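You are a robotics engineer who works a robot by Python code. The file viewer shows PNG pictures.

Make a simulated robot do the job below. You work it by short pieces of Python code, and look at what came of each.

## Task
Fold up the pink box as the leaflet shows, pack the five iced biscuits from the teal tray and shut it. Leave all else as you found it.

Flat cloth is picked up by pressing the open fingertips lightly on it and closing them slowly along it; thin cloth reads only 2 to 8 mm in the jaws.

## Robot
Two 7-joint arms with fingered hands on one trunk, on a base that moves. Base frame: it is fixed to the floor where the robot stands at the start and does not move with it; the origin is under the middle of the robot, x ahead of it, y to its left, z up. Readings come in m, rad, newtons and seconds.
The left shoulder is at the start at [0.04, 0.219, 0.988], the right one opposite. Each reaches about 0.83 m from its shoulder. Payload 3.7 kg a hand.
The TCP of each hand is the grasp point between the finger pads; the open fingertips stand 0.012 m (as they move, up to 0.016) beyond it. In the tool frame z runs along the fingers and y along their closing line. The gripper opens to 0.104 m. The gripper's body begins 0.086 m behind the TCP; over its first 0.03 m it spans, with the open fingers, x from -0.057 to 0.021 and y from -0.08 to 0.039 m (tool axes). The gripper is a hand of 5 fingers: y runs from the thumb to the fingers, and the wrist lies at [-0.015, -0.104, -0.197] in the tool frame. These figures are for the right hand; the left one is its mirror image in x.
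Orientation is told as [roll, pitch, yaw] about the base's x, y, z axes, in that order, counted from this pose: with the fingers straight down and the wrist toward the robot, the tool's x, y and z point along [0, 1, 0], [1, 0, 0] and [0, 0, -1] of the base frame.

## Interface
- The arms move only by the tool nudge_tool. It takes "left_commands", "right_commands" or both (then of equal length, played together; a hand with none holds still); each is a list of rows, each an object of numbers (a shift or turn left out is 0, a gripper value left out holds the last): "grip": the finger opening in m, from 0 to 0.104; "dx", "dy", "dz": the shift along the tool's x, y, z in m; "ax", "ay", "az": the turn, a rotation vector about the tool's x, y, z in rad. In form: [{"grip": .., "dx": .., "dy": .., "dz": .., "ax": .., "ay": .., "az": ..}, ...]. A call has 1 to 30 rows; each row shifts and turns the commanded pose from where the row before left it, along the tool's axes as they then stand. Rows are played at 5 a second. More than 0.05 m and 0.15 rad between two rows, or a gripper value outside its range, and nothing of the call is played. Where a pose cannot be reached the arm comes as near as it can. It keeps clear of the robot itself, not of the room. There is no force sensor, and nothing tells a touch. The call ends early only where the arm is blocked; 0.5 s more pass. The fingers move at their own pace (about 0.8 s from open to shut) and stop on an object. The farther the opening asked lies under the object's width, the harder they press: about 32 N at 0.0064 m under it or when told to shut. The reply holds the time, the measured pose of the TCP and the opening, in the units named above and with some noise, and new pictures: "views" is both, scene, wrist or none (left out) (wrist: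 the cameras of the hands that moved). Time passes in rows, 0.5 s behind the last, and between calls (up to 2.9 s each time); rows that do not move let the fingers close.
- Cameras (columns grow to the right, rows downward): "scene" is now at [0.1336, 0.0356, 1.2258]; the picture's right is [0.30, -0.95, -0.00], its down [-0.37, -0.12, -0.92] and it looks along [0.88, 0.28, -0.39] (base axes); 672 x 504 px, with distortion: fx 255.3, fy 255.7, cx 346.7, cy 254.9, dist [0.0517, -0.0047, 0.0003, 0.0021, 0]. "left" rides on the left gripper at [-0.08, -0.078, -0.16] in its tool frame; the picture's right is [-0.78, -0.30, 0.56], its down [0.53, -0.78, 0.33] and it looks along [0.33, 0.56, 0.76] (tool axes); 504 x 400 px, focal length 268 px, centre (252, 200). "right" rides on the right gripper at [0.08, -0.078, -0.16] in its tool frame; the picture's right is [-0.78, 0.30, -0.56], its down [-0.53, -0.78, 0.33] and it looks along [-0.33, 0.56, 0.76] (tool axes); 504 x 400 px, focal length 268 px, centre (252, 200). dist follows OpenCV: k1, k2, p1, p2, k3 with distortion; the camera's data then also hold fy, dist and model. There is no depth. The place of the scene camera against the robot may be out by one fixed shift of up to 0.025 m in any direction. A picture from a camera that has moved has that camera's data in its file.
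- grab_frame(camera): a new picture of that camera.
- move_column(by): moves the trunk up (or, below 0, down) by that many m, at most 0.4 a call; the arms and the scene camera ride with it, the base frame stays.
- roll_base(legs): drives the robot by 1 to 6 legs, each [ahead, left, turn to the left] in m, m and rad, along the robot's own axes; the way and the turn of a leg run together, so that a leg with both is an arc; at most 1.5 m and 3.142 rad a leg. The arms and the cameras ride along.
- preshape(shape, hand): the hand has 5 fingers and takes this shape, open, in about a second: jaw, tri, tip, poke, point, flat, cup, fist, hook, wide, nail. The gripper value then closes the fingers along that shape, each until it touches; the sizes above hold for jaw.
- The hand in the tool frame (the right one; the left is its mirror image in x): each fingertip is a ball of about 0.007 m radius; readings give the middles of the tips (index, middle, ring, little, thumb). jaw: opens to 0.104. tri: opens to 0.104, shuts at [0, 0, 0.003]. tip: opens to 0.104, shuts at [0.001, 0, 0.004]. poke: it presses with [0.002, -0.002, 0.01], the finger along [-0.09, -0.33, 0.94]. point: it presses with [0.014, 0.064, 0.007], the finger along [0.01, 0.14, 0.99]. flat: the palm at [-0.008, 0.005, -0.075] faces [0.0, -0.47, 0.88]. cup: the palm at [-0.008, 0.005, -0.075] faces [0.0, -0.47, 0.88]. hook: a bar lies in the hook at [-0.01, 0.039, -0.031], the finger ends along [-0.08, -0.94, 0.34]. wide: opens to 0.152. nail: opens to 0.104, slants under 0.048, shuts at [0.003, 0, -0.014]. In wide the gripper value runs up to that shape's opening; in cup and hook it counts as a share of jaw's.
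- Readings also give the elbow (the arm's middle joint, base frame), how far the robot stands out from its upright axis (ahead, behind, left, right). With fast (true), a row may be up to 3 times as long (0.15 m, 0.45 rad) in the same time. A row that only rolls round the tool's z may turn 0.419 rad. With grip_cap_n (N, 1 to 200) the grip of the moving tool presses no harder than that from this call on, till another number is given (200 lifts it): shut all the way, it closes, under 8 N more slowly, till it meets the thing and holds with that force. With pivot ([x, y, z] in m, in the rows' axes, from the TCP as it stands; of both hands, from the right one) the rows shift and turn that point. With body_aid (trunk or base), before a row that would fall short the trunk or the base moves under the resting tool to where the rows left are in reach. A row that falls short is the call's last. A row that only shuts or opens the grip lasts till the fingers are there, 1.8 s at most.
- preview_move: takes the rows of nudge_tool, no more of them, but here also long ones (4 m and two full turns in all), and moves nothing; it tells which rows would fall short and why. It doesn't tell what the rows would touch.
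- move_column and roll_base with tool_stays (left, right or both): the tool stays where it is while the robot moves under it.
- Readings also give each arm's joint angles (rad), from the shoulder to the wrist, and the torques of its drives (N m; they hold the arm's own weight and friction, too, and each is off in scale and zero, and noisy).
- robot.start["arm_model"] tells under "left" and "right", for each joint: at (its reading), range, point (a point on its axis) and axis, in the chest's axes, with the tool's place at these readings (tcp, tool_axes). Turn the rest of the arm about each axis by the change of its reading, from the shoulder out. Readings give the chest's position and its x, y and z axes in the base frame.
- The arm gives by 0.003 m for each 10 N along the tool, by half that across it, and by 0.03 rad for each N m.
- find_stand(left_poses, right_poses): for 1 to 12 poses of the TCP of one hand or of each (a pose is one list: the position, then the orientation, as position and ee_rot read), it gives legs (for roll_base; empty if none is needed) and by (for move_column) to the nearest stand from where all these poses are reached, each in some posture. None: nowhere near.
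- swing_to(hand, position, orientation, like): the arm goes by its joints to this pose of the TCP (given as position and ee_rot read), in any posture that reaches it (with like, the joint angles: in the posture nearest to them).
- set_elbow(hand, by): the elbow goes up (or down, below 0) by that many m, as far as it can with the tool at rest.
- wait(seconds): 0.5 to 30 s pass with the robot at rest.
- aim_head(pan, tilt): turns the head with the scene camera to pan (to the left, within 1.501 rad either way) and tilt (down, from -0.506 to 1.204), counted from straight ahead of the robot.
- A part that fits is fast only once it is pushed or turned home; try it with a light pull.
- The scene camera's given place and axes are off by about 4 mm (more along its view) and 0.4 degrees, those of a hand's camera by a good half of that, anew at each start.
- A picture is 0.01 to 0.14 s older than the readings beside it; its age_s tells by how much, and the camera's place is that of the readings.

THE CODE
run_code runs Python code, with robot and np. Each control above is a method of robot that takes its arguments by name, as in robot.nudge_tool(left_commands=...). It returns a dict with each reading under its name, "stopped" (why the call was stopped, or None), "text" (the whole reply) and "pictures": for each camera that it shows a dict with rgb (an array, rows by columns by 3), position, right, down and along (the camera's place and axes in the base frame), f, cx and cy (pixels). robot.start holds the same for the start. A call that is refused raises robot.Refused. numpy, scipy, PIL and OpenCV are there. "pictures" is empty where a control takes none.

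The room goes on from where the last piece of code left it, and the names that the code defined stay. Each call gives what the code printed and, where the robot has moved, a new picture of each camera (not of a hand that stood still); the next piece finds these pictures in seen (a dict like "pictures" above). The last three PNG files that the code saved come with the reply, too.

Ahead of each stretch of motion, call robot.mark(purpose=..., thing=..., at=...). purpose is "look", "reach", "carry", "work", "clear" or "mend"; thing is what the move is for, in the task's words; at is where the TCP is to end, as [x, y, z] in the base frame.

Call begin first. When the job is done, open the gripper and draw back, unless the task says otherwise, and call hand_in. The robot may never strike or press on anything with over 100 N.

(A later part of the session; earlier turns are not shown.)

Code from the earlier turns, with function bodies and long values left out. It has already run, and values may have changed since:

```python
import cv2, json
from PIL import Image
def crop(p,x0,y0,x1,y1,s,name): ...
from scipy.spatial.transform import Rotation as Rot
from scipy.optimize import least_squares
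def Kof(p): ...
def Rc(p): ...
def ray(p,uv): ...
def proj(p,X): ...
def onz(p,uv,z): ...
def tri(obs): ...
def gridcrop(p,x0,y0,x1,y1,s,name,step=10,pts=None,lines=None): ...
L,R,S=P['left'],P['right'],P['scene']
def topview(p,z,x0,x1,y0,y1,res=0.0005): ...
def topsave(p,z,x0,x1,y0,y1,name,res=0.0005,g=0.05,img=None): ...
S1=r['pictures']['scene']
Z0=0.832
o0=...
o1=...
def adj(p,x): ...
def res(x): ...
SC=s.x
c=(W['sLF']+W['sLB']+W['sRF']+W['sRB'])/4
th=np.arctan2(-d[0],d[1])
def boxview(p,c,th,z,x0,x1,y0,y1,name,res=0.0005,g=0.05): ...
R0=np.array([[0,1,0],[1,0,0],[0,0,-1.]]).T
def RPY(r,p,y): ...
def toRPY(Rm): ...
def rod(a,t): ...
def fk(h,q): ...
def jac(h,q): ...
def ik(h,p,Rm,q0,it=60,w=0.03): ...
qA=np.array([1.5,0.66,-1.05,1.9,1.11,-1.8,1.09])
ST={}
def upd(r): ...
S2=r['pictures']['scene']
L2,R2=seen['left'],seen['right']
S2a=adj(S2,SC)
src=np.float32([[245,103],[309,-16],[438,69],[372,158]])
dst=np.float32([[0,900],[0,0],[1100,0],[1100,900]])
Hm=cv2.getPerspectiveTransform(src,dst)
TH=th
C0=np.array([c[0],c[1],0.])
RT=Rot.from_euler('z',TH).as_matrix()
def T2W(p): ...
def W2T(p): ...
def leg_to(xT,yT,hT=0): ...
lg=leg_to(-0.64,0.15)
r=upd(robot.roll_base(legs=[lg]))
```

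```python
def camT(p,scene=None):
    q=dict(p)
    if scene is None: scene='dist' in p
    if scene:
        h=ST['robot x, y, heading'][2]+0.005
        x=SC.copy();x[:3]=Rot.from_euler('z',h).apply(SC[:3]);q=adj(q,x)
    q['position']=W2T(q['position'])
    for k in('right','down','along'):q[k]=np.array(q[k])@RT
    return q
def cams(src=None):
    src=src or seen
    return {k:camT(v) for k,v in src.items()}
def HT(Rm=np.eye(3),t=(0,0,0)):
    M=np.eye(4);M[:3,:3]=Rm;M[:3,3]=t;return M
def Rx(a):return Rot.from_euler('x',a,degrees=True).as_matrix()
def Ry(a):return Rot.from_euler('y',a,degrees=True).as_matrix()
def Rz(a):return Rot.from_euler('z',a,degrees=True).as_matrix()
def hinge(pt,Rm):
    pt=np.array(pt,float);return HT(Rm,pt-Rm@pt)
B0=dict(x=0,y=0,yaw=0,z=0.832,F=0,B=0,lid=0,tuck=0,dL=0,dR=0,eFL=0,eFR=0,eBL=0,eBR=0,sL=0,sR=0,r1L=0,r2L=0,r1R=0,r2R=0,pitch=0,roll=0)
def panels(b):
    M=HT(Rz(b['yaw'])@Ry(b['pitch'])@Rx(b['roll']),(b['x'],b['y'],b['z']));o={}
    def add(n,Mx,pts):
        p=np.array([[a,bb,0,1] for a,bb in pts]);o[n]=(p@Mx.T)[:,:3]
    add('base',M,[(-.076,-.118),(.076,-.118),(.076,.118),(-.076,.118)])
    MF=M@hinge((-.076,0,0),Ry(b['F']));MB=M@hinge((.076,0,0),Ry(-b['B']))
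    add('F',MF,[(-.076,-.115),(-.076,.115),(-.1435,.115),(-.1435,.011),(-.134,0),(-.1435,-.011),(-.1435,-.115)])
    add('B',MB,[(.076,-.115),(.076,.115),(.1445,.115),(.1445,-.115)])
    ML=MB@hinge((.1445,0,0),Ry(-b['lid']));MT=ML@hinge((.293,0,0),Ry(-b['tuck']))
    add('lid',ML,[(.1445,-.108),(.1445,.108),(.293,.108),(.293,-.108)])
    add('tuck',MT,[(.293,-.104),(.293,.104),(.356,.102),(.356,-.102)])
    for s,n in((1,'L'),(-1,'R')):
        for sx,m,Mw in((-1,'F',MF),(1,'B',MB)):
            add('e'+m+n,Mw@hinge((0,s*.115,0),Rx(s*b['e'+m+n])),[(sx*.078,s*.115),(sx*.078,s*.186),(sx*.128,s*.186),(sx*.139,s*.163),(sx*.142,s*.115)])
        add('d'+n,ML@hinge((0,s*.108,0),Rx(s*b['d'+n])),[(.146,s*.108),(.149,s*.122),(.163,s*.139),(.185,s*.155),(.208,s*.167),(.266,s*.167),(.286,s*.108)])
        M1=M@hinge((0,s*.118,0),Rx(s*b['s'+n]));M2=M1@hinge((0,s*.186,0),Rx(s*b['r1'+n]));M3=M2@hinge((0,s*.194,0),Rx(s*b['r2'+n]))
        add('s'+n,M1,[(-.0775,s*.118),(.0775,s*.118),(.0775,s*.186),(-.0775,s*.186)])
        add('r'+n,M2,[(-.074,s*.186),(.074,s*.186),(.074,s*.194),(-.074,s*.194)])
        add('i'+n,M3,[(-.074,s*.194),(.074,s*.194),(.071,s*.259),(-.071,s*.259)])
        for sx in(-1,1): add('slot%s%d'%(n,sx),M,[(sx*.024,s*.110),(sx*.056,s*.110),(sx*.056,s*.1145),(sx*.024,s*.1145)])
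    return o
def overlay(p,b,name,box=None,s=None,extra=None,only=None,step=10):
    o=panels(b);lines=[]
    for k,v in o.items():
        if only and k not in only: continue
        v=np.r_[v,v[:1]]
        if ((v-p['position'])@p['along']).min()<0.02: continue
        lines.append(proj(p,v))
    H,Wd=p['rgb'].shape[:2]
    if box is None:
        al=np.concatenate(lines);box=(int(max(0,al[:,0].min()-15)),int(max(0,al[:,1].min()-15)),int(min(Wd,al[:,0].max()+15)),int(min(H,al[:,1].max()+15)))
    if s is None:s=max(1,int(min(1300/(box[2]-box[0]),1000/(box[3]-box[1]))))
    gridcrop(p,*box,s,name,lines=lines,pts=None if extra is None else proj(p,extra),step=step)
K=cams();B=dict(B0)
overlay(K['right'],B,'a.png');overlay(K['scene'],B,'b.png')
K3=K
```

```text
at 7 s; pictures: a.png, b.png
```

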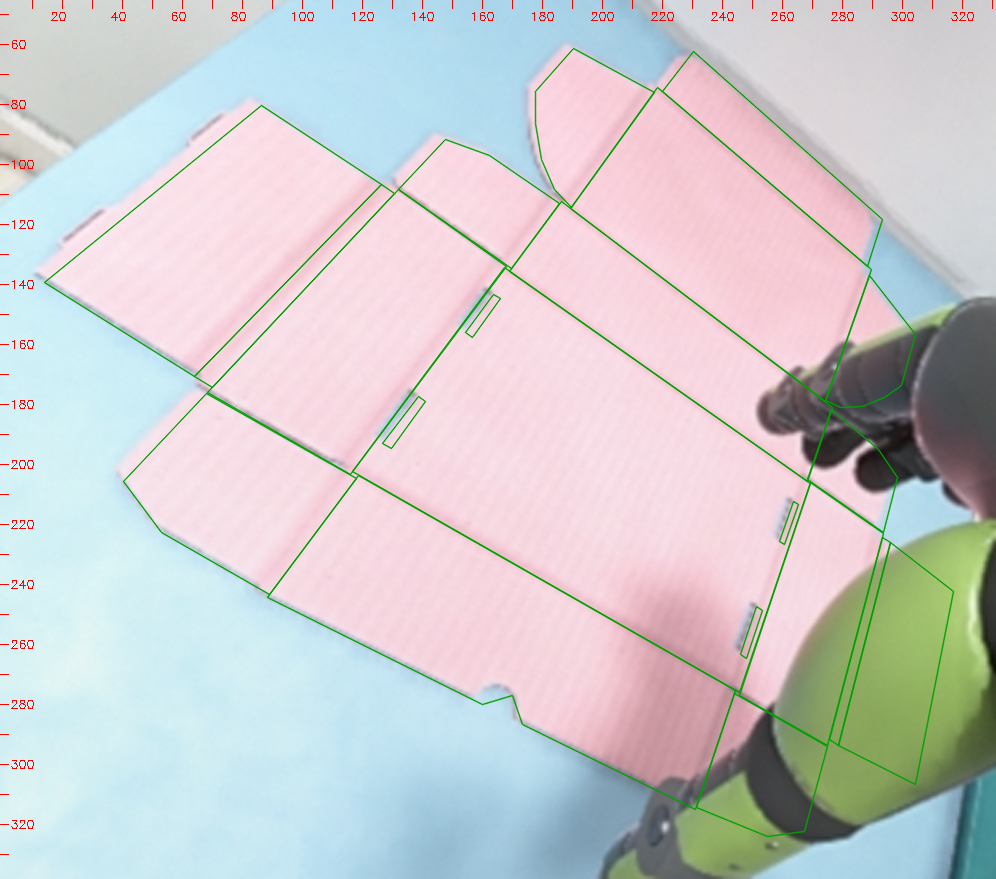

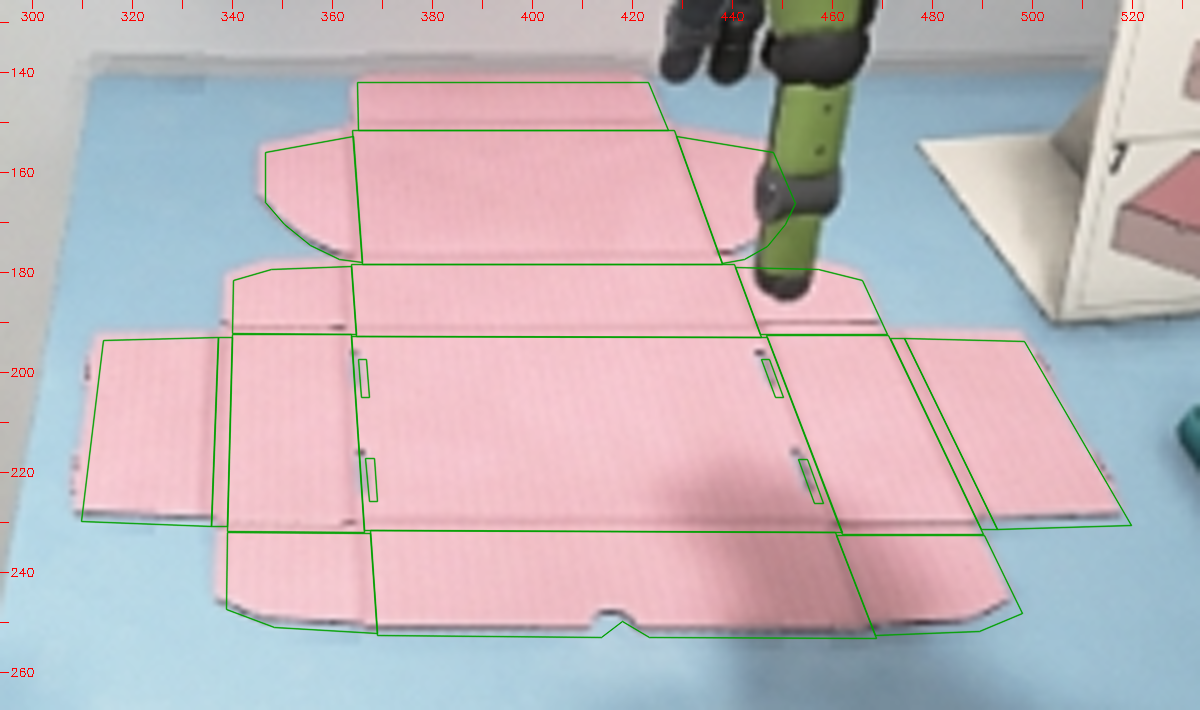

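```python
def slotpix(p,b,rad=9):
    o=panels(b);out={}
    im=p['rgb'].astype(float);sc=im[...,2]-im[...,0]
    for k in o:
        if k.startswith('slot'):
            X=o[k].mean(0);u,v=proj(p,X)[0]
            if not(rad<u<im.shape[1]-rad and rad<v<im.shape[0]-rad):continue
            x0,y0=int(u)-rad,int(v)-rad;w=sc[y0:y0+2*rad+1,x0:x0+2*rad+1];w=np.maximum(w-np.median(w)-12,0)
            yy,xx=np.mgrid[y0:y0+2*rad+1,x0:x0+2*rad+1]
            out[k]=(X,np.array([(xx*w).sum(),(yy*w).sum()])/w.sum())
    return out
sp=slotpix(K3['right'],B,14)
for k,(X,uv) in sp.items():print(k,uv,onz(K3['right'],uv,0.831)[0]-X)
sp=slotpix(K3['left'],B,12)
for k,(X,uv) in sp.items():print('L',k,uv,onz(K3['left'],uv,0.831)[0]-X)
sp=slotpix(K3['scene'],B,7)
for k,(X,uv) in sp.items():print('S',k,uv,onz(K3['scene'],uv,0.831)[0]-X)
def chest():
    return np.array(ST['chest position']),Rot.from_matrix(np.array(ST['chest axes']).T).as_matrix()
def poseT(h): return W2T(ST[h+'_position']),RT.T@RPY(*ST[h+'_ee_rot'])
def ikT(h,p,Rm,q0=None,**k):
    cp,cR=chest();q=ST[h+'_joint angles'] if q0 is None else q0
    q,ep,er,mg,el=ik(h,cR.T@(T2W(p)-cp),cR.T@RT@Rm,q,**k);return q,ep,er,mg,W2T(cp+cR@el)
def fkT(h,q):
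    cp,cR=chest();p,Rm,pts,ax=fk(h,q);return W2T(cp+cR@p),RT.T@cR@Rm,W2T(cp+pts@cR.T)
def OR(yaw=0,pitch=0,roll=0):
    # pitch>0: fingers swing forward; roll about the tool's z; then yaw about the vertical
    return Rz(yaw)@Ry(-pitch)@R0@Rz(roll)
qs=np.array(ST['right_joint angles']);print(poseT('right')[0],fkT('right',qs)[0])
for p,o in [((-0.10,0.03,0.93),OR(10,0)),((-0.10,0.03,0.95),OR(20,20)),((-0.08,0.05,1.0),OR(30,30)),((-0.12,0.05,0.9),OR(0,0))]:
    q,ep,er,mg,el=ikT('right',p,o,qA);pp=np.array([fkT('right',qs+(q-qs)*t)[0] for t in np.linspace(0,1,11)])
    d=pp[-1]-pp[0];t=np.clip((pp-pp[0])@d/(d@d),0,1);print(np.round(q,2),ep,np.linalg.norm(pp-pp[0]-t[:,None]*d,axis=1).max(),pp[:,2].min());print(pp[::2])
```

```text
slotL-1 [131.1082 184.4807] [-0.      0.0051 -0.001 ]
slotL1 [157.3948 149.0055] [-0.0003  0.0052 -0.001 ]
slotR-1 [247.72   253.7579] [ 0.0021  0.0049 -0.001 ]
slotR1 [259.9043 218.2122] [ 0.0001  0.0055 -0.001 ]
L slotL1 [464.2627  97.71  ] [-0.0004  0.0037 -0.001 ]
S slotL-1 [365.8879 220.0507] [ 0.0057  0.0045 -0.001 ]
S slotL1 [364.7011 199.5391] [ 0.0073  0.0039 -0.001 ]
S slotR-1 [453.7812 219.2656] [ 0.0095  0.0018 -0.001 ]
S slotR1 [446.2889 198.7815] [ 0.0111  0.0014 -0.001 ]
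[-0.1505  0.0157  1.0724] [-0.1528  0.0144  1.0731]
[ 1.36  0.69 -1.3   1.83  0.93 -1.35  0.95] 2.7088361131887196e-16 0.27569915171741266 0.9299999999999996
[[-0.1528  0.0144  1.0731]
 [-0.2263  0.177   1.108 ]
 [-0.218   0.2231  1.2389]
 [-0.0864  0.1673  1.2605]
 [-0.0094  0.0894  1.1055]
 [-0.1     0.03    0.93  ]]
[ 1.15  0.85 -1.15  2.05  0.63 -1.08  0.9 ] 1.3947004136484323e-16 0.24872019346641716 0.9499999999999998
[[-0.1528  0.0144  1.0731]
 [-0.2268  0.1592  1.09  ]
 [-0.2426  0.2071  1.2002]
 [-0.1448  0.1623  1.2415]
 [-0.0576  0.0896  1.1277]
 [-0.1     0.03    0.95  ]]
[ 1.14  0.86 -1.07  2.    0.71 -0.84  0.71] 1.9229626863835638e-16 0.2511966281277692 0.9999999999999997
[[-0.1528  0.0144  1.0731]
 [-0.2282  0.1511  1.0891]
 [-0.2492  0.1996  1.1999]
 [-0.1582  0.1601  1.2568]
 [-0.062   0.0949  1.1667]
 [-0.08    0.05    1.    ]]
[ 1.37  0.63 -1.42  1.89  0.81 -1.44  1.27] 1.6653345369377348e-16 0.27842335705870425 0.8999999999999997
[[-0.1528  0.0144  1.0731]
 [-0.228   0.1852  1.1017]
 [-0.2239  0.24    1.2199]
 [-0.1007  0.1988  1.2277]
 [-0.0329  0.1269  1.0708]
 [-0.12    0.05    0.9   ]]
at 7 s; pictures: none, as the robot has not moved
```

```python
S3raw=seen['scene'];K3raw=dict(seen)
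C0_old=C0.copy();C0=T2W([0,0.0046,0]);ZB=0.831
def adj2(p,x,h):
    q=dict(p);Rm=Rc(p)
    q['position']=p['position']+Rot.from_euler('z',h).apply(x[:3])+x[6:9]@Rm
    q['right'],q['down'],q['along']=Rot.from_rotvec(x[3:6]).as_matrix()@Rm
    return q
Bt=dict(B0,z=ZB);pm=panels(Bt)
mp={'nl':(-.1435,.011),'nr':(-.1435,-.011),'il':(-.072,.259),'ir':(-.072,-.259),'FL':(-.0775,.117),'FR':(-.0775,-.117),'sLF':(-.04,.1122),'sLB':(.04,.1122),'sRF':(-.04,-.1122),'sRB':(.04,-.1122),'dL':(.266,.167),'tL':(.356,.102),'tR':(.356,-.102)}
o3={'nl':(412,250.8),'nr':(420.6,250.8),'il':(308.6,227.8),'ir':(517.8,228.2),'sLF':(365.9,219.8),'sLB':(364.7,199.3),'sRF':(453.8,219.3),'sRB':(446.3,198.8),'dL':(345.3,154.3),'tL':(364.2,140.5),'tR':(423.3,140.3)}
obs=[(S,o0,-0.005,C0_old),(S1,o1,-0.005,C0_old),(S3raw,o3,0.249,C0)]
def res(x):
    o=[]
    for p,ob,h,cc in obs:
        q=adj2(p,x,h)
        for k in ob:o+=list(proj(q,cc+RT@np.array([*mp[k],ZB]))[0]-ob[k])
    return np.r_[o,x[3:6]/0.007*0.4,x[6:]/0.004*0.4,x[:3]/0.015*0.4]
s=least_squares(res,np.zeros(9));print(s.x,np.abs(s.fun).max(),s.fun.std());SC2=s.x
def camT(p,scene=None):
    q=dict(p)
    if 'dist' in p: q=adj2(q,SC2,ST['robot x, y, heading'][2])
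    q['position']=W2T(q['position'])
    for k in('right','down','along'):q[k]=np.array(q[k])@RT
    return q
B=dict(B0,z=ZB);B0['z']=ZB
overlay(camT(S3raw),B,'a.png')
robot.mark(purpose='reach',thing='pink box',at=T2W([-0.12,0.05,0.86]).tolist())
r=upd(robot.preshape(shape='flat',hand='right'));print(r['right_fingertips'],r['right_grip_width'])
```

```text
[ 0.0031  0.0145 -0.0083  0.0059 -0.0044  0.0004  0.0018  0.0018  0.0081] 1.2413504014938894 0.4364898226600602
[[0.0112, 0.0913, -0.0176], [-0.0099, 0.1015, -0.0143], [-0.032, 0.0907, -0.0172], [-0.0528, 0.0717, -0.0305], [0.0486, 0.0531, -0.0443]] 0.0
at 8 s; pictures: scene, right, a.png
```

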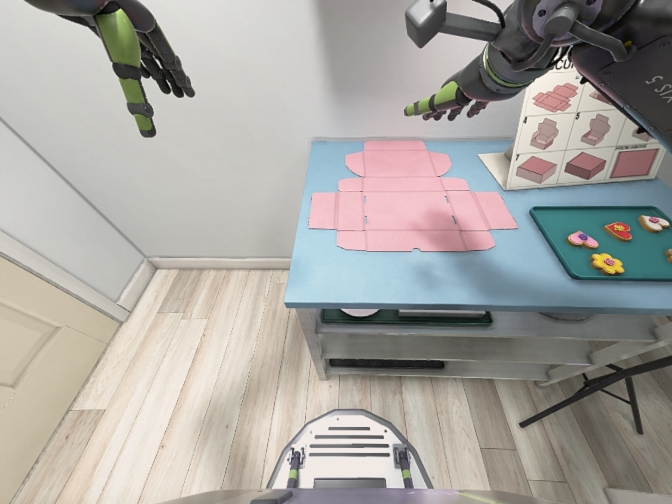

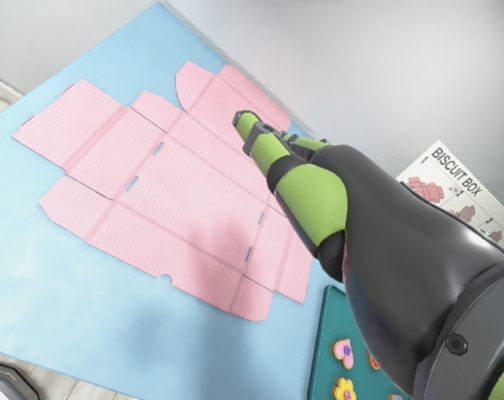

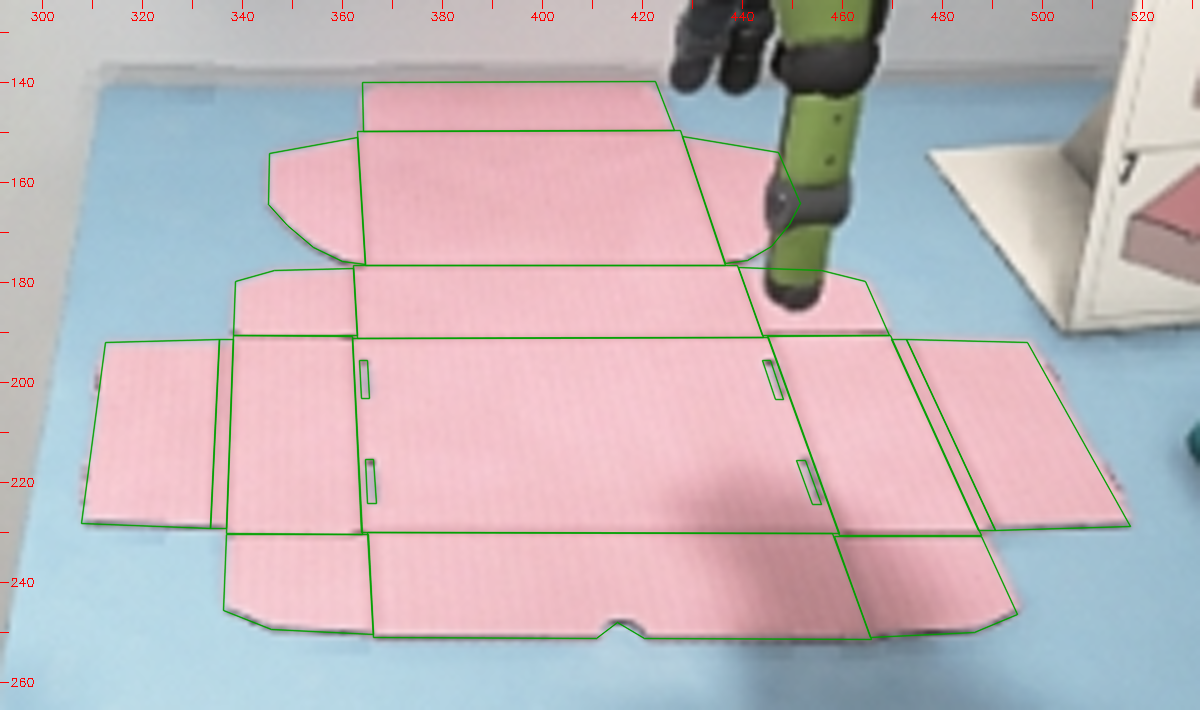

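```python
r=robot.grab_frame(camera='right');print(r.keys());upd(r);print(r.get('right_fingertips'))
qs=np.array(ST['right_joint angles'])
rng=np.random.default_rng(0);out=[]
for i in range(250):
    p=np.array([rng.uniform(-0.25,-0.02),rng.uniform(-0.05,0.2),rng.uniform(0.9,1.12)]);a=(rng.uniform(-10,60),rng.uniform(0,45))
    q,ep,er,mg,el=ikT('right',p,OR(*a),qA,it=30)
    if ep>1e-3 or q[5]>-0.15: continue
    pp=np.array([fkT('right',qs+(q-qs)*t)[0] for t in np.linspace(0,1,11)])
    d=pp[-1]-pp[0];t=np.clip((pp-pp[0])@d/(d@d),0,1);out.append((np.linalg.norm(pp-pp[0]-t[:,None]*d,axis=1).max(),p,a,q))
out.sort(key=lambda x:x[0])
for o in out[:8]:print(round(o[0],3),o[1],np.round(o[2]),np.round(o[3],2))
```

```text
dict_keys(['stopped', 'text', 'taken', 'pictures'])
None
0.159 [-0.1258 -0.0321  0.9764] [29. 44.] [ 0.74  1.21 -0.92  2.18  0.18 -0.41  1.11]
0.17 [-0.2469  0.1009  0.9214] [51. 43.] [ 0.6   1.05 -1.06  2.37  0.07 -0.37  0.95]
0.184 [-0.1105 -0.0021  0.9259] [25. 37.] [ 0.83  1.04 -1.08  2.12  0.18 -0.63  1.08]
0.186 [-0.0442 -0.0379  0.9436] [35. 35.] [ 1.06  1.03 -1.17  1.76  1.06 -0.32  0.27]
0.186 [-0.0779 -0.0374  0.9592] [16. 38.] [ 0.93  1.04 -1.07  2.09  0.17 -0.76  1.15]
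0.189 [-0.0683  0.0187  0.9162] [38. 36.] [ 0.97  0.95 -1.16  1.84  0.72 -0.34  0.52]
0.2 [-0.1644  0.0028  0.99  ] [21. 45.] [ 0.84  1.14 -1.08  2.42 -0.06 -0.87  1.33]
0.202 [-0.052   0.0118  0.9311] [37. 32.] [ 1.05  0.92 -1.15  1.79  0.93 -0.44  0.36]
at 8 s; pictures: none, as the robot has not moved
```

```python
from scipy.spatial.transform import Slerp
CMD={}
def sync(h): p,Rm=poseT(h);CMD[h]=[p.copy(),Rm.copy()]
def tipsT(h):
    p,Rm=poseT(h);return p+np.array(ST[h+'_fingertips'])@Rm.T
def seg(a,b,off=(0,0,0),v=0.03,w=0.12,n=None,g=None,g0=None,ease=False):
    # a,b: (TCP position,R); the tool point off runs straight; returns list of (p,R,grip)
    off=np.array(off,float);pa=a[0]+a[1]@off;pb=b[0]+b[1]@off
    rv=Rot.from_matrix(a[1].T@b[1]).as_rotvec()
    if n is None:n=int(max(1,np.ceil(max(np.linalg.norm(pb-pa)/v,np.linalg.norm(b[0]-a[0])/0.042,np.linalg.norm(rv)/w))))
    o=[]
    for i in range(1,n+1):
        t=i/n
        if ease:t=t*t*(3-2*t)
        Rm=a[1]@Rot.from_rotvec(rv*t).as_matrix();gg=g if(g is None or g0 is None) else g0+(g-g0)*t
        o.append((pa+(pb-pa)*t-Rm@off,Rm,gg))
    return o
def at(p,Rm,off=(0,0,0)): return (np.array(p,float)-Rm@np.array(off,float),Rm)
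def via(h,keys,off=(0,0,0),start=None):
    # keys: (point,R,dict(options))
    cur=start or CMD[h];o=[]
    for k in keys:
        op=dict(k[2]) if len(k)>2 else {};of=op.pop('off',off)
        b=at(k[0],k[1],of);o+=seg(cur,b,of,**op);cur=b
    return o
def rows(h,path,start=None):
    p,Rm=start or CMD[h];o=[]
    for q in path:
        d=Rm.T@(q[0]-p);a=Rot.from_matrix(Rm.T@q[1]).as_rotvec()
        row=dict(dx=float(d[0]),dy=float(d[1]),dz=float(d[2]),ax=float(a[0]),ay=float(a[1]),az=float(a[2]))
        if len(q)>2 and q[2] is not None:row['grip']=float(q[2])
        assert np.linalg.norm(d)<0.0499 and np.linalg.norm(a)<0.1499,(np.linalg.norm(d),np.linalg.norm(a))
        o.append(row);p,Rm=q[0],q[1]
    return o
def status(h):
    p,Rm=poseT(h)
    print(h,'p',p,'err',(p-CMD[h][0])*1000,'rot',np.degrees(Rot.from_matrix(Rm@CMD[h][1].T).as_rotvec()).round(1),'grip',ST[h+'_grip_width'],'\n  q',ST[h+'_joint angles'],'tq',ST[h+'_joint torques'],'\n  tips',ST[h+'_fingertips'])
LOG=[]
def go(left=None,right=None,views=None,quiet=False,**kw):
    P={k:list(v) for k,v in(('left',left),('right',right)) if v};n=max(len(v) for v in P.values())
    for k in P:P[k]+=[P[k][-1]]*(n-len(P[k]))
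    for i in range(0,n,30):
        a={k+'_commands':rows(k,P[k][i:i+30]) for k in P}
        if views and i+30>=n:a['views']=views
        r=upd(robot.nudge_tool(**a,**kw));LOG.append(dict(ST))
        for k in P:CMD[k]=[P[k][min(i+29,n-1)][0].copy(),P[k][min(i+29,n-1)][1].copy()]
        if r['stopped']:
            print('STOPPED',r['stopped']);print(r['text'][:600])
            for k in P:status(k);sync(k)
            return r
    if not quiet:
        print('t',ST['time_s'],'chest z',ST['chest position'][2])
        for k in P:status(k)
    return r
def mark(purpose,thing,p): robot.mark(purpose=purpose,thing=thing,at=[round(float(x),4) for x in T2W(p)])
def chk(h,path,q0=None,every=1,show=True):
    q=np.array(ST[h+'_joint angles'] if q0 is None else q0);o=[]
    for i,k in enumerate(path):
        q,ep,er,mg,el=ikT(h,k[0],k[1],q,it=20)
        if show and(i%every==0 or i==len(path)-1):print(i,np.round(k[0],3),np.round(q,2),'err %.3f %.2f mg %.2f'%(ep,er,mg),np.round(el,2))
    return q
def prev(left=None,right=None):
    a={k+'_commands':rows(k,v[:30]) for k,v in(('left',left),('right',right)) if v}
    print(robot.preview_move(**a)['text'])
def swing(h,p,Rm,like):
    r=upd(robot.swing_to(hand=h,position=T2W(p).tolist(),orientation=toRPY(RT@Rm).tolist(),like=[float(x) for x in like]));CMD[h]=[np.array(p,float),Rm.copy()];print(r['stopped']);status(h);return r
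sync('left');sync('right')
p=np.array([-0.135,0.0,0.925]);Rm=OR(22,38)
q,ep,er,mg,el=ikT('right',p,Rm,qA);print(q,el)
mark('reach','pink box',p)
try: swing('right',p,Rm,q)
except robot.Refused as e: print(e)
```

```text
[ 0.7885  1.0628 -1.1021  2.2335  0.0002 -0.7493  1.2308] [-0.472  -0.3402  1.0157]
None
right p [-0.135  -0.0005  0.9257] err [ 0.025  -0.5409  0.7   ] rot [-0.   0.1 -0.1] grip 0.0 
  q [0.73, 1.051, -1.03, 2.239, 0.028, -0.754, 1.178] tq [10.45, 4.77, 8.39, 3.07, -0.79, 0.58, -0.3] 
  tips [[0.0117, 0.0933, -0.0201], [-0.0113, 0.1057, -0.0185], [-0.0334, 0.0979, -0.0233], [-0.0536, 0.0731, -0.0333], [0.0401, 0.0564, -0.0468]]
at 13 s; pictures: scene, right
```

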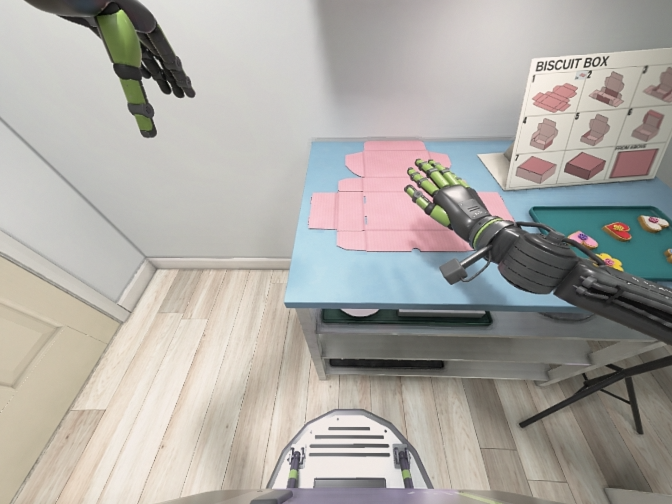

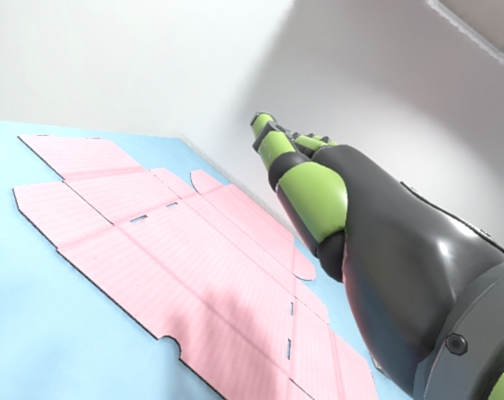

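```python
K4=cams();overlay(K4['right'],B,'a.png',box=(0,115,400,400),s=3)
gridcrop(K4['right'],120,300,240,400,9,'b.png')
gridcrop(K4['right'],0,120,160,260,7,'c.png')
sp4=slotpix(K4['right'],B,12);sp3=slotpix(camT(K3raw['right']),B,12)
for k in sp4:print(k,tri([(K4['right'],sp4[k][1]),(camT(K3raw['right']),sp3[k][1])]))
```

```text
slotL-1 (array([-0.0345,  0.1132,  0.8192]), [array([-0.1, -0. ]), array([ 0.1, -0. ])])
slotL1 (array([0.0467, 0.1129, 0.8209]), [array([-0.4, -0.2]), array([0.3, 0.1])])
slotR-1 (array([-0.0328, -0.1191,  0.8201]), [array([-1.2, -0.7]), array([0.7, 0.4])])
slotR1 (array([ 0.0486, -0.1196,  0.8184]), [array([-1.1, -0.5]), array([0.7, 0.4])])
at 13 s; pictures: a.png, b.png, c.png
```

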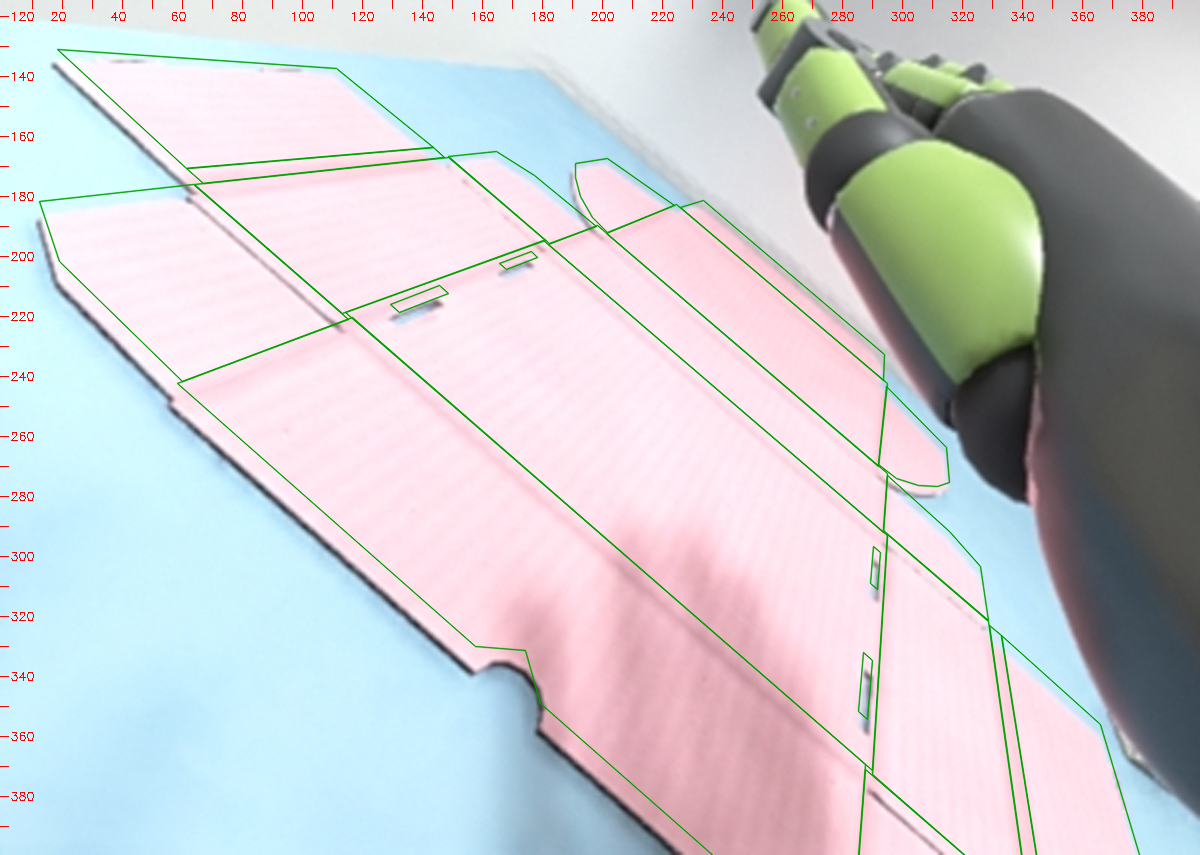

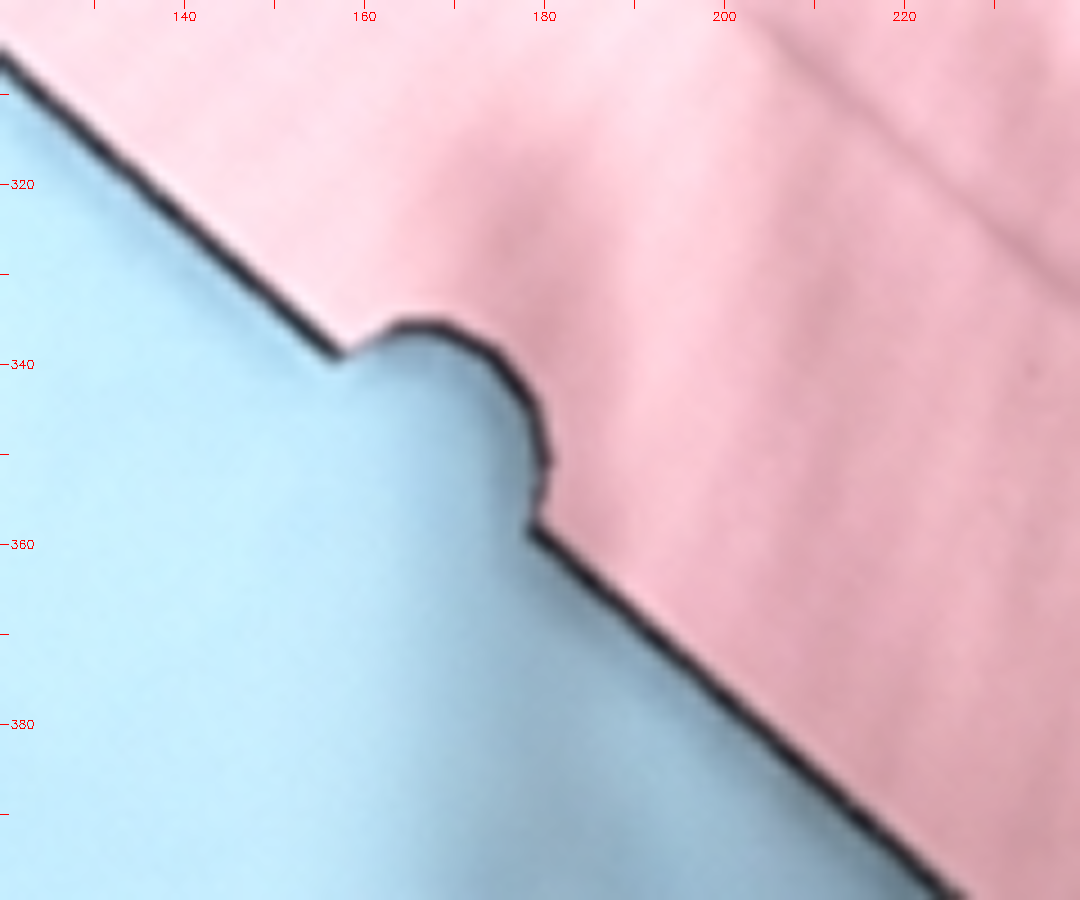

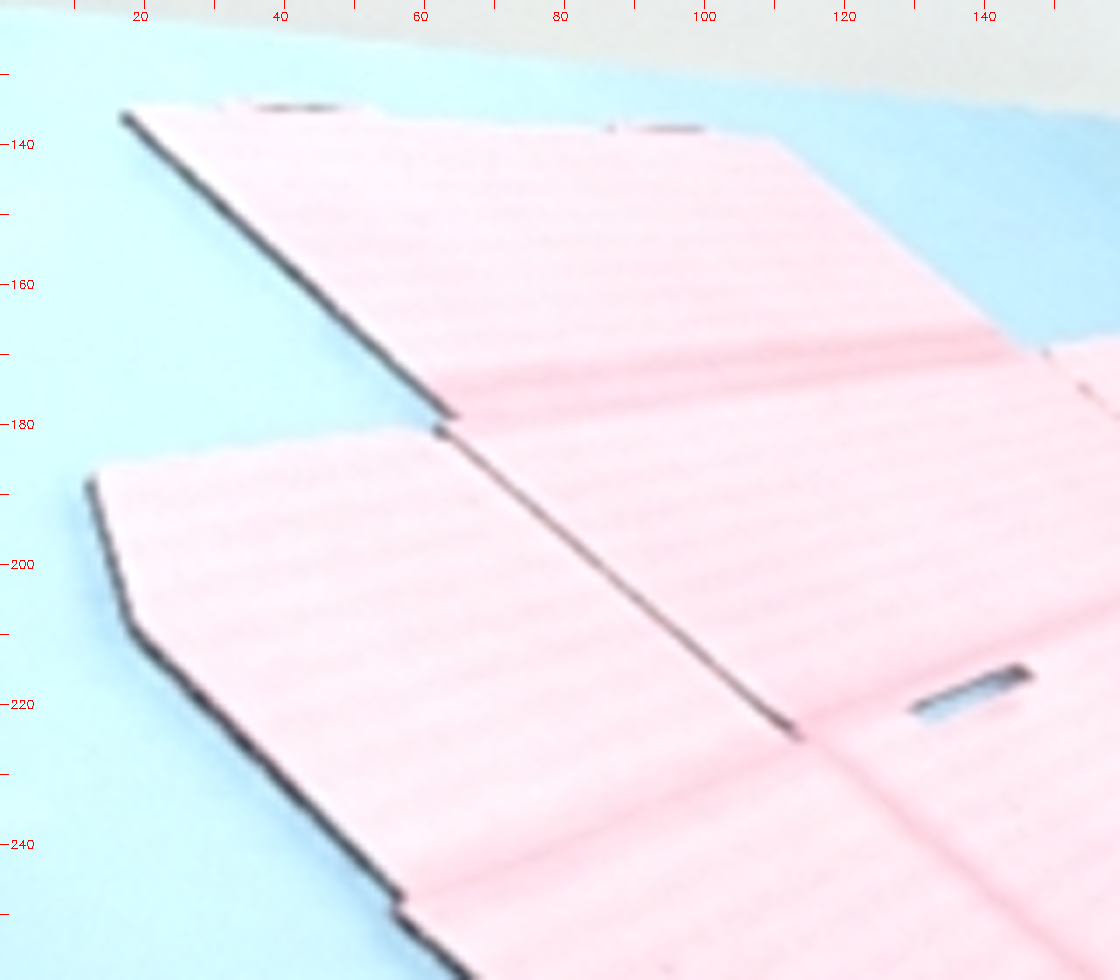

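```python
from scipy.ndimage import map_coordinates
def adjh(p,x):
    q=dict(p);Rm=Rc(p);q['position']=p['position']+x[:3]@Rm
    q['right'],q['down'],q['along']=Rot.from_rotvec(x[3:6]).as_matrix()@Rm;return q
def toT(p):
    q=dict(p);q['position']=W2T(q['position'])
    for k in('right','down','along'):q[k]=np.array(q[k])@RT
    return q
K4raw=dict(seen)
views=[('left',L,0),('left',L2,0),('right',R,0),('right',R2,0),('left',K3raw['left'],1),('right',K3raw['right'],1),('right',K4raw['right'],1)]
def segs(a):
    o=[]
    for s in(1,-1):
        o+=[((-a[0],s*.02),(-a[0],s*.108),(-1,0)),((-.085,s*a[1]),(-.122,s*a[1]),(0,s)),((.085,s*a[1]),(.122,s*a[1]),(0,s)),
            ((-a[2],s*.202),(-a[3],s*.252),(-1,0)),((a[2],s*.202),(a[3],s*.252),(1,0)),((-.018,s*a[4]),(.018,s*a[4]),(0,s)),
            ((.215,s*a[5]),(.258,s*a[5]),(0,s)),((.305,s*a[6]),(.34,s*a[6]),(0,s)),((a[7],s*.122),(a[8],s*.155),(1,0)),((-a[7],s*.122),(-a[8],s*.155),(-1,0))]
    return o
x0=np.r_[np.zeros(12),0.828,0,-0.0046,0,0,0,0,[.1435,.186,.074,.0715,.259,.167,.103,.1415,.1395],np.zeros(7*6)]
def model(x,g):
    z=x[12];bx,by,bt=x[13+3*g:16+3*g];P=[];N=[]
    for a,b,n in segs(x[19:28]):
        for t in np.linspace(0,1,6):P.append([*(np.array(a)*(1-t)+np.array(b)*t),0]);N.append([*n,0])
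    Rm=rod([0,0,1],bt);return np.array(P)@Rm.T+[bx,by,z],np.array(N)@Rm.T
def vcam(x,i):
    h,p,g=views[i];return adjh(adjh(toT(p),x[:6] if h=='left' else x[6:12]),x[28+6*i:34+6*i])
def findedges(x,rng_):
    E=[]
    for i,(h,p,g) in enumerate(views):
        q=vcam(x,i);Pm,N=model(x,g);uv=proj(q,Pm);im=p['rgb'].astype(float);e=[]
        for j in range(len(Pm)):
            if not(8<uv[j,0]<496 and 8<uv[j,1]<392):continue
            tg=proj(q,Pm[j]+0.002*np.cross(N[j],[0,0,1]))[0]-uv[j];n=np.array([-tg[1],tg[0]])/np.linalg.norm(tg)
            if n@(proj(q,Pm[j]+0.002*N[j])[0]-uv[j])<0:n=-n
            ts=np.arange(-rng_,rng_+.01,.25);pp=uv[j]+ts[:,None]*n
            Rr,Gg=[map_coordinates(im[...,ch],[pp[:,1],pp[:,0]],order=1,mode='nearest') for ch in(0,1)]
            if not(Rr[0]-Gg[0]>8 and Gg[-1]-Rr[-1]>15 and Gg[-1]>120):continue
            lev=(Rr[0]+max(Rr.min(),Rr[0]-130))/2;k=np.argmax(Rr<lev)
            if k==0:continue
            t=ts[k-1]+.25*(Rr[k-1]-lev)/(Rr[k-1]-Rr[k]);e.append((j,uv[j]+t*n,n))
        E.append(e)
    return E
def resb(x,E):
    o=[]
    for i,e in enumerate(E):
        if not e:continue
        Pm,N=model(x,views[i][2]);uv=proj(vcam(x,i),Pm[[k[0] for k in e]])
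        o+=list(((uv-np.array([k[1] for k in e]))*np.array([k[2] for k in e])).sum(1)/0.6)
    return np.r_[o,x[[0,1,2,6,7,8]]/0.0022,x[[3,4,5,9,10,11]]/0.004,(x[28:].reshape(-1,6)/[.0004,.0004,.0004,.001,.001,.001]).ravel()]
x=x0.copy()
for rg in(7,5,4):
    E=findedges(x,rg);s=least_squares(resb,x,args=(E,),loss='soft_l1',x_scale=0.001,max_nfev=12);x=s.x
    print([len(e) for e in E],s.fun.std());print(x[:12],'\n',x[12:19],x[19:28])
print('sd z',np.sqrt(np.linalg.inv(s.jac.T@s.jac)[12,12]))
```

```text
[58, 110, 44, 54, 46, 75, 73] 0.9740675665722464
[ 0.0014 -0.0001  0.0037  0.0033 -0.0027  0.0006 -0.0007  0.0022  0.0027  0.0044 -0.0013  0.0013] 
 [ 0.824   0.003  -0.0062  0.0003  0.0018 -0.0043 -0.0006] [0.1445 0.1884 0.0728 0.0706 0.2619 0.1684 0.1046 0.1421 0.1398]
[60, 112, 44, 54, 45, 74, 78] 0.34804696588755735
[ 0.0002 -0.001   0.0037  0.0032 -0.0041  0.0004  0.      0.0022  0.0033  0.0044 -0.0025  0.0013] 
 [ 0.8227  0.0054 -0.0072 -0.0002  0.0039 -0.0061 -0.0005] [0.1451 0.1895 0.0733 0.071  0.2631 0.1692 0.1049 0.1429 0.1405]
[60, 112, 44, 55, 46, 74, 80] 0.3437245396270301
[ 0.0002 -0.001   0.0036  0.0032 -0.004   0.0006  0.      0.0021  0.0032  0.0046 -0.0027  0.0014] 
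 [ 0.8226  0.0055 -0.0072  0.      0.0039 -0.0063 -0.0006] [0.1452 0.1895 0.0733 0.0711 0.2632 0.1693 0.105  0.143  0.1406]
sd z 0.0013990327981648178
at 13 s; pictures: none, as the robot has not moved
```

```python
HC={'left':x[:6].copy(),'right':x[6:12].copy()};ZB=float(x[12]);xb=x.copy()
qa,qb,qc=vcam(x,0),vcam(x,5),vcam(x,1)
def profile(q,g,a,b,across,n=None):
    bx,by,bt=xb[13+3*g:16+3*g];ts=np.arange(a[0] if across==1 else a[1],b[0] if across==1 else b[1],0.0002);ws=np.linspace(a[1] if across==1 else a[0],b[1] if across==1 else b[0],25)
    Tt,Ww=np.meshgrid(ts,ws);Pm=np.stack([Tt,Ww,0*Tt] if across==1 else [Ww,Tt,0*Tt],-1).reshape(-1,3)@rod([0,0,1],bt).T+[bx,by,ZB]
    uv=proj(q,Pm);v=map_coordinates(q['rgb'][...,1].astype(float),[uv[:,1],uv[:,0]],order=1).reshape(Tt.shape).mean(0)
    from scipy.ndimage import gaussian_filter1d as gf
    from scipy.signal import find_peaks
    d=gf(v,25)-gf(v,3);pk,_=find_peaks(d,height=1.5);return [(round(ts[i],4),round(d[i],1)) for i in pk]
for nm,q,g in(('L',qa,0),('R3',qb,1),('L2',qc,0)):
    print(nm,'x creases',profile(q,g,(-0.13,0.03),(0.33,0.08),1))
    print(nm,'y creases',profile(q,g,(-0.015,-0.14),(0.015,0.24),0))
    print(nm,'ear creases',profile(q,g,(-0.13,-0.14),(-0.09,0.14),0))
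    print(nm,'dust creases',profile(q,g,(0.19,-0.14),(0.23,0.14),0))
C0_old=C0+RT@np.array([xb[13],xb[14],0]);C0=C0+RT@np.array([xb[16],xb[17],0])
def camT(p,h=None):
    q=dict(p)
    if 'dist' in p: q=adj2(q,SC2,ST['robot x, y, heading'][2])
    else: q=adjh(q,HC[h])
    return toT(q)
def cams(src=None):
    src=src or seen
    return {k:camT(v,k) for k,v in src.items()}
sync('left');sync('right')
topsave(camT(K3raw['right'],'right'),ZB,-0.3,0.38,-0.2,0.32,'a.png',res=0.0006)
```

```text
L x creases [(np.float64(-0.0766), np.float64(8.3)), (np.float64(0.076), np.float64(5.4)), (np.float64(0.1442), np.float64(4.5)), (np.float64(0.294), np.float64(2.6))]
L y creases [(np.float64(-0.12), np.float64(8.5)), (np.float64(0.12), np.float64(8.3)), (np.float64(0.1888), np.float64(4.7)), (np.float64(0.2056), np.float64(17.7)), (np.float64(0.216), np.float64(9.8)), (np.float64(0.231), np.float64(3.4)), (np.float64(0.2332), np.float64(3.3))]
L ear creases [(np.float64(-0.1168), np.float64(8.9)), (np.float64(-0.0172), np.float64(1.9)), (np.float64(0.0054), np.float64(1.7)), (np.float64(0.0132), np.float64(1.6)), (np.float64(0.0286), np.float64(1.7)), (np.float64(0.0972), np.float64(1.6)), (np.float64(0.117), np.float64(7.3)), (np.float64(0.1368), np.float64(1.5))]
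L dust creases [(np.float64(-0.1176), np.float64(33.9)), (np.float64(0.1092), np.float64(7.3))]
R3 x creases [(np.float64(-0.0766), np.float64(10.2)), (np.float64(0.0762), np.float64(7.8)), (np.float64(0.1442), np.float64(7.4)), (np.float64(0.2934), np.float64(5.9))]
R3 y creases [(np.float64(-0.1202), np.float64(8.3)), (np.float64(0.0336), np.float64(1.5)), (np.float64(0.072), np.float64(1.8)), (np.float64(0.0796), np.float64(1.6)), (np.float64(0.0948), np.float64(1.8)), (np.float64(0.1204), np.float64(9.0)), (np.float64(0.1422), np.float64(1.7)), (np.float64(0.1498), np.float64(1.8)), (np.float64(0.1652), np.float64(1.7)), (np.float64(0.1726), np.float64(2.0)), (np.float64(0.1892), np.float64(7.2)), (np.float64(0.1966), np.float64(7.4)), (np.float64(0.2142), np.float64(1.6)), (np.float64(0.2218), np.float64(1.8))]
R3 ear creases [(np.float64(-0.1316), np.float64(5.7)), (np.float64(-0.1168), np.float64(5.6)), (np.float64(-0.0938), np.float64(1.6)), (np.float64(-0.0864), np.float64(1.8)), (np.float64(-0.0788), np.float64(2.7)), (np.float64(-0.071), np.float64(2.4)), (np.float64(-0.0634), np.float64(2.0)), (np.float64(-0.0176), np.float64(1.8)), (np.float64(0.0056), np.float64(1.6)), (np.float64(0.0132), np.float64(1.6)), (np.float64(0.021), np.float64(1.6)), (np.float64(0.0668), np.float64(1.5)), (np.float64(0.0974), np.float64(2.1)), (np.float64(0.1172), np.float64(8.0))]
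R3 dust creases [(np.float64(-0.116), np.float64(6.2)), (np.float64(-0.1112), np.float64(5.3)), (np.float64(0.1092), np.float64(8.7))]
L2 x creases [(np.float64(-0.077), np.float64(7.4)), (np.float64(0.0762), np.float64(5.1)), (np.float64(0.1442), np.float64(4.4)), (np.float64(0.2944), np.float64(2.8))]
L2 y creases [(np.float64(-0.1202), np.float64(8.0)), (np.float64(0.12), np.float64(7.0)), (np.float64(0.189), np.float64(4.1)), (np.float64(0.1964), np.float64(4.9))]
L2 ear creases [(np.float64(-0.117), np.float64(7.9)), (np.float64(0.117), np.float64(7.2))]
L2 dust creases [(np.float64(-0.1092), np.float64(6.2)), (np.float64(0.1088), np.float64(6.4))]
at 13 s; pictures: a.png
```

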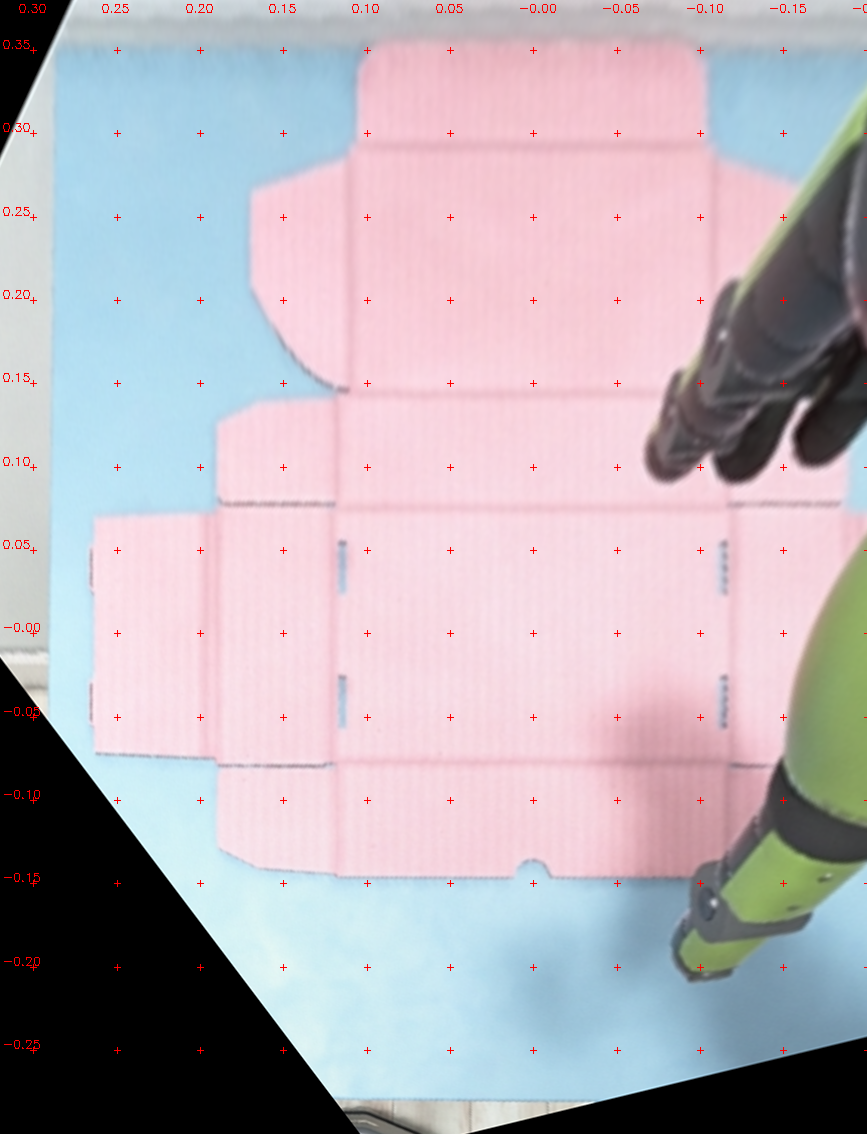

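```python
def panels(b):
    M=HT(Rz(b['yaw'])@Ry(b['pitch'])@Rx(b['roll']),(b['x'],b['y'],b['z']));o={};FR={}
    def add(n,Mx,pts):
        p=np.array([[a,bb,0,1] for a,bb in pts]);o[n]=(p@Mx.T)[:,:3];FR[n]=(Mx,np.array(pts))
    X=.0764
    add('base',M,[(-X,-.12),(X,-.12),(X,.12),(-X,.12)])
    MF=M@hinge((-X,0,0),Ry(b['F']));MB=M@hinge((X,0,0),Ry(-b['B']))
    add('F',MF,[(-X,-.117),(-X,.117),(-.1452,.117),(-.1452,.0115),(-.135,0),(-.1452,-.0115),(-.1452,-.117)])
    add('B',MB,[(X,-.117),(X,.117),(.1442,.117),(.1442,-.117)])
    ML=MB@hinge((.1442,0,0),Ry(-b['lid']));MT=ML@hinge((.294,0,0),Ry(-b['tuck']))
    add('lid',ML,[(.1442,-.109),(.1442,.109),(.294,.109),(.294,-.109)])
    add('tuck',MT,[(.294,-.105),(.294,.105),(.342,.105),(.353,.1),(.357,.09),(.357,-.09),(.353,-.1),(.342,-.105)])
    for s,n in((1,'L'),(-1,'R')):
        for sx,m,Mw in((-1,'F',MF),(1,'B',MB)):
            add('e'+m+n,Mw@hinge((0,s*.117,0),Rx(s*b['e'+m+n])),[(sx*.0785,s*.117),(sx*.0785,s*.1895),(sx*.128,s*.1895),(sx*.140,s*.165),(sx*.1435,s*.117)])
        add('d'+n,ML@hinge((0,s*.109,0),Rx(s*b['d'+n])),[(.146,s*.109),(.150,s*.123),(.163,s*.139),(.185,s*.156),(.208,s*.1693),(.267,s*.1693),(.286,s*.109)])
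        M1=M@hinge((0,s*.12,0),Rx(s*b['s'+n]));M2=M1@hinge((0,s*.189,0),Rx(s*b['r1'+n]));M3=M2@hinge((0,s*.1965,0),Rx(s*b['r2'+n]))
        add('s'+n,M1,[(-.0775,s*.12),(.0775,s*.12),(.0775,s*.189),(-.0775,s*.189)])
        add('r'+n,M2,[(-.074,s*.189),(.074,s*.189),(.074,s*.1965),(-.074,s*.1965)])
        add('i'+n,M3,[(-.074,s*.1965),(.074,s*.1965),(.071,s*.2632),(-.071,s*.2632)])
        for sx in(-1,1): add('slot%s%d'%(n,sx),M,[(sx*.025,s*.112),(sx*.056,s*.112),(sx*.056,s*.1165),(sx*.025,s*.1165)])
    panels.FR=FR
    return o
B0['z']=ZB;B=dict(B0)
mp={'nl':(-.1452,.0115),'nr':(-.1452,-.0115),'il':(-.0715,.2632),'ir':(-.0715,-.2632),'FL':(-.078,.119),'FR':(-.078,-.119),'sLF':(-.0405,.1143),'sLB':(.0405,.1143),'sRF':(-.0405,-.1143),'sRB':(.0405,-.1143),'dL':(.267,.1693),'tL':(.357,.103),'tR':(.357,-.103)}
obs=[(S,o0,-0.005,C0_old),(S1,o1,-0.005,C0_old),(S3raw,o3,0.249,C0)]
s=least_squares(res,np.zeros(9));print(s.x,np.abs(s.fun).max(),s.fun.std());SC2=s.x
MID=np.array([-0.0113,0.1057,-0.0185])
Rh=OR(28,12)@Rot.from_rotvec([0,np.radians(5),0]).as_matrix()
print('tip heights',(np.array(ST['right_fingertips'])-MID)@Rh.T)
pa=via('right',[((-0.012,0.04,ZB+0.035),Rh),((-0.005,0.048,ZB+0.011),Rh,dict(v=0.012))],MID)
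pb=via('right',[((-0.205,0.2,ZB+0.004),Rh)],MID,start=pa[-1])
chk('right',pa+pb,every=3);prev(right=pa+pb)
```

```text
[-0.0023  0.0149 -0.0128  0.0077 -0.0071 -0.      0.0035 -0.0023  0.0076] 0.9679897578485566 0.3341354988951444
tip heights [[-0.0221  0.0141  0.0009]
 [ 0.      0.      0.    ]
 [ 0.0033 -0.0237  0.0012]
 [-0.0098 -0.0544  0.004 ]
 [-0.0715  0.0172  0.0217]]
0 [-0.135  0.005  0.907] [ 0.78  1.04 -1.08  2.18  0.15 -0.72  1.11] err 0.000 0.00 mg 0.33 [-0.47 -0.33  1.01]
3 [-0.119  0.005  0.853] [ 0.95  0.98 -1.24  1.97  0.55 -0.66  0.84] err 0.000 0.00 mg 0.54 [-0.44 -0.32  1.02]
6 [-0.104  0.007  0.811] [ 1.04  0.89 -1.34  1.77  0.83 -0.64  0.61] err 0.000 0.00 mg 0.74 [-0.42 -0.3   1.02]
9 [-0.121  0.029  0.794] [ 0.95  0.85 -1.3   1.81  0.69 -0.68  0.7 ] err 0.000 0.00 mg 0.70 [-0.42 -0.29  1.  ]
12 [-0.188  0.08   0.791] [ 0.81  0.8  -1.26  2.05  0.43 -0.89  0.91] err 0.000 0.00 mg 0.47 [-0.43 -0.28  0.97]
15 [-0.255  0.131  0.789] [ 0.69  0.68 -1.29  2.21  0.2  -1.12  1.03] err 0.000 0.00 mg 0.30 [-0.43 -0.25  0.93]
17 [-0.299  0.165  0.788] [ 0.62  0.57 -1.34  2.28  0.06 -1.28  1.08] err 0.000 0.00 mg 0.24 [-0.44 -0.22  0.91]
every row is in reach
right fingertips at the last pose, as now bent (base frame): [[0.499, 0.277, 0.827], [0.524, 0.268, 0.827], [0.533, 0.246, 0.828], [0.528, 0.213, 0.83], [0.451, 0.267, 0.848]]
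at 13 s; pictures: scene
```

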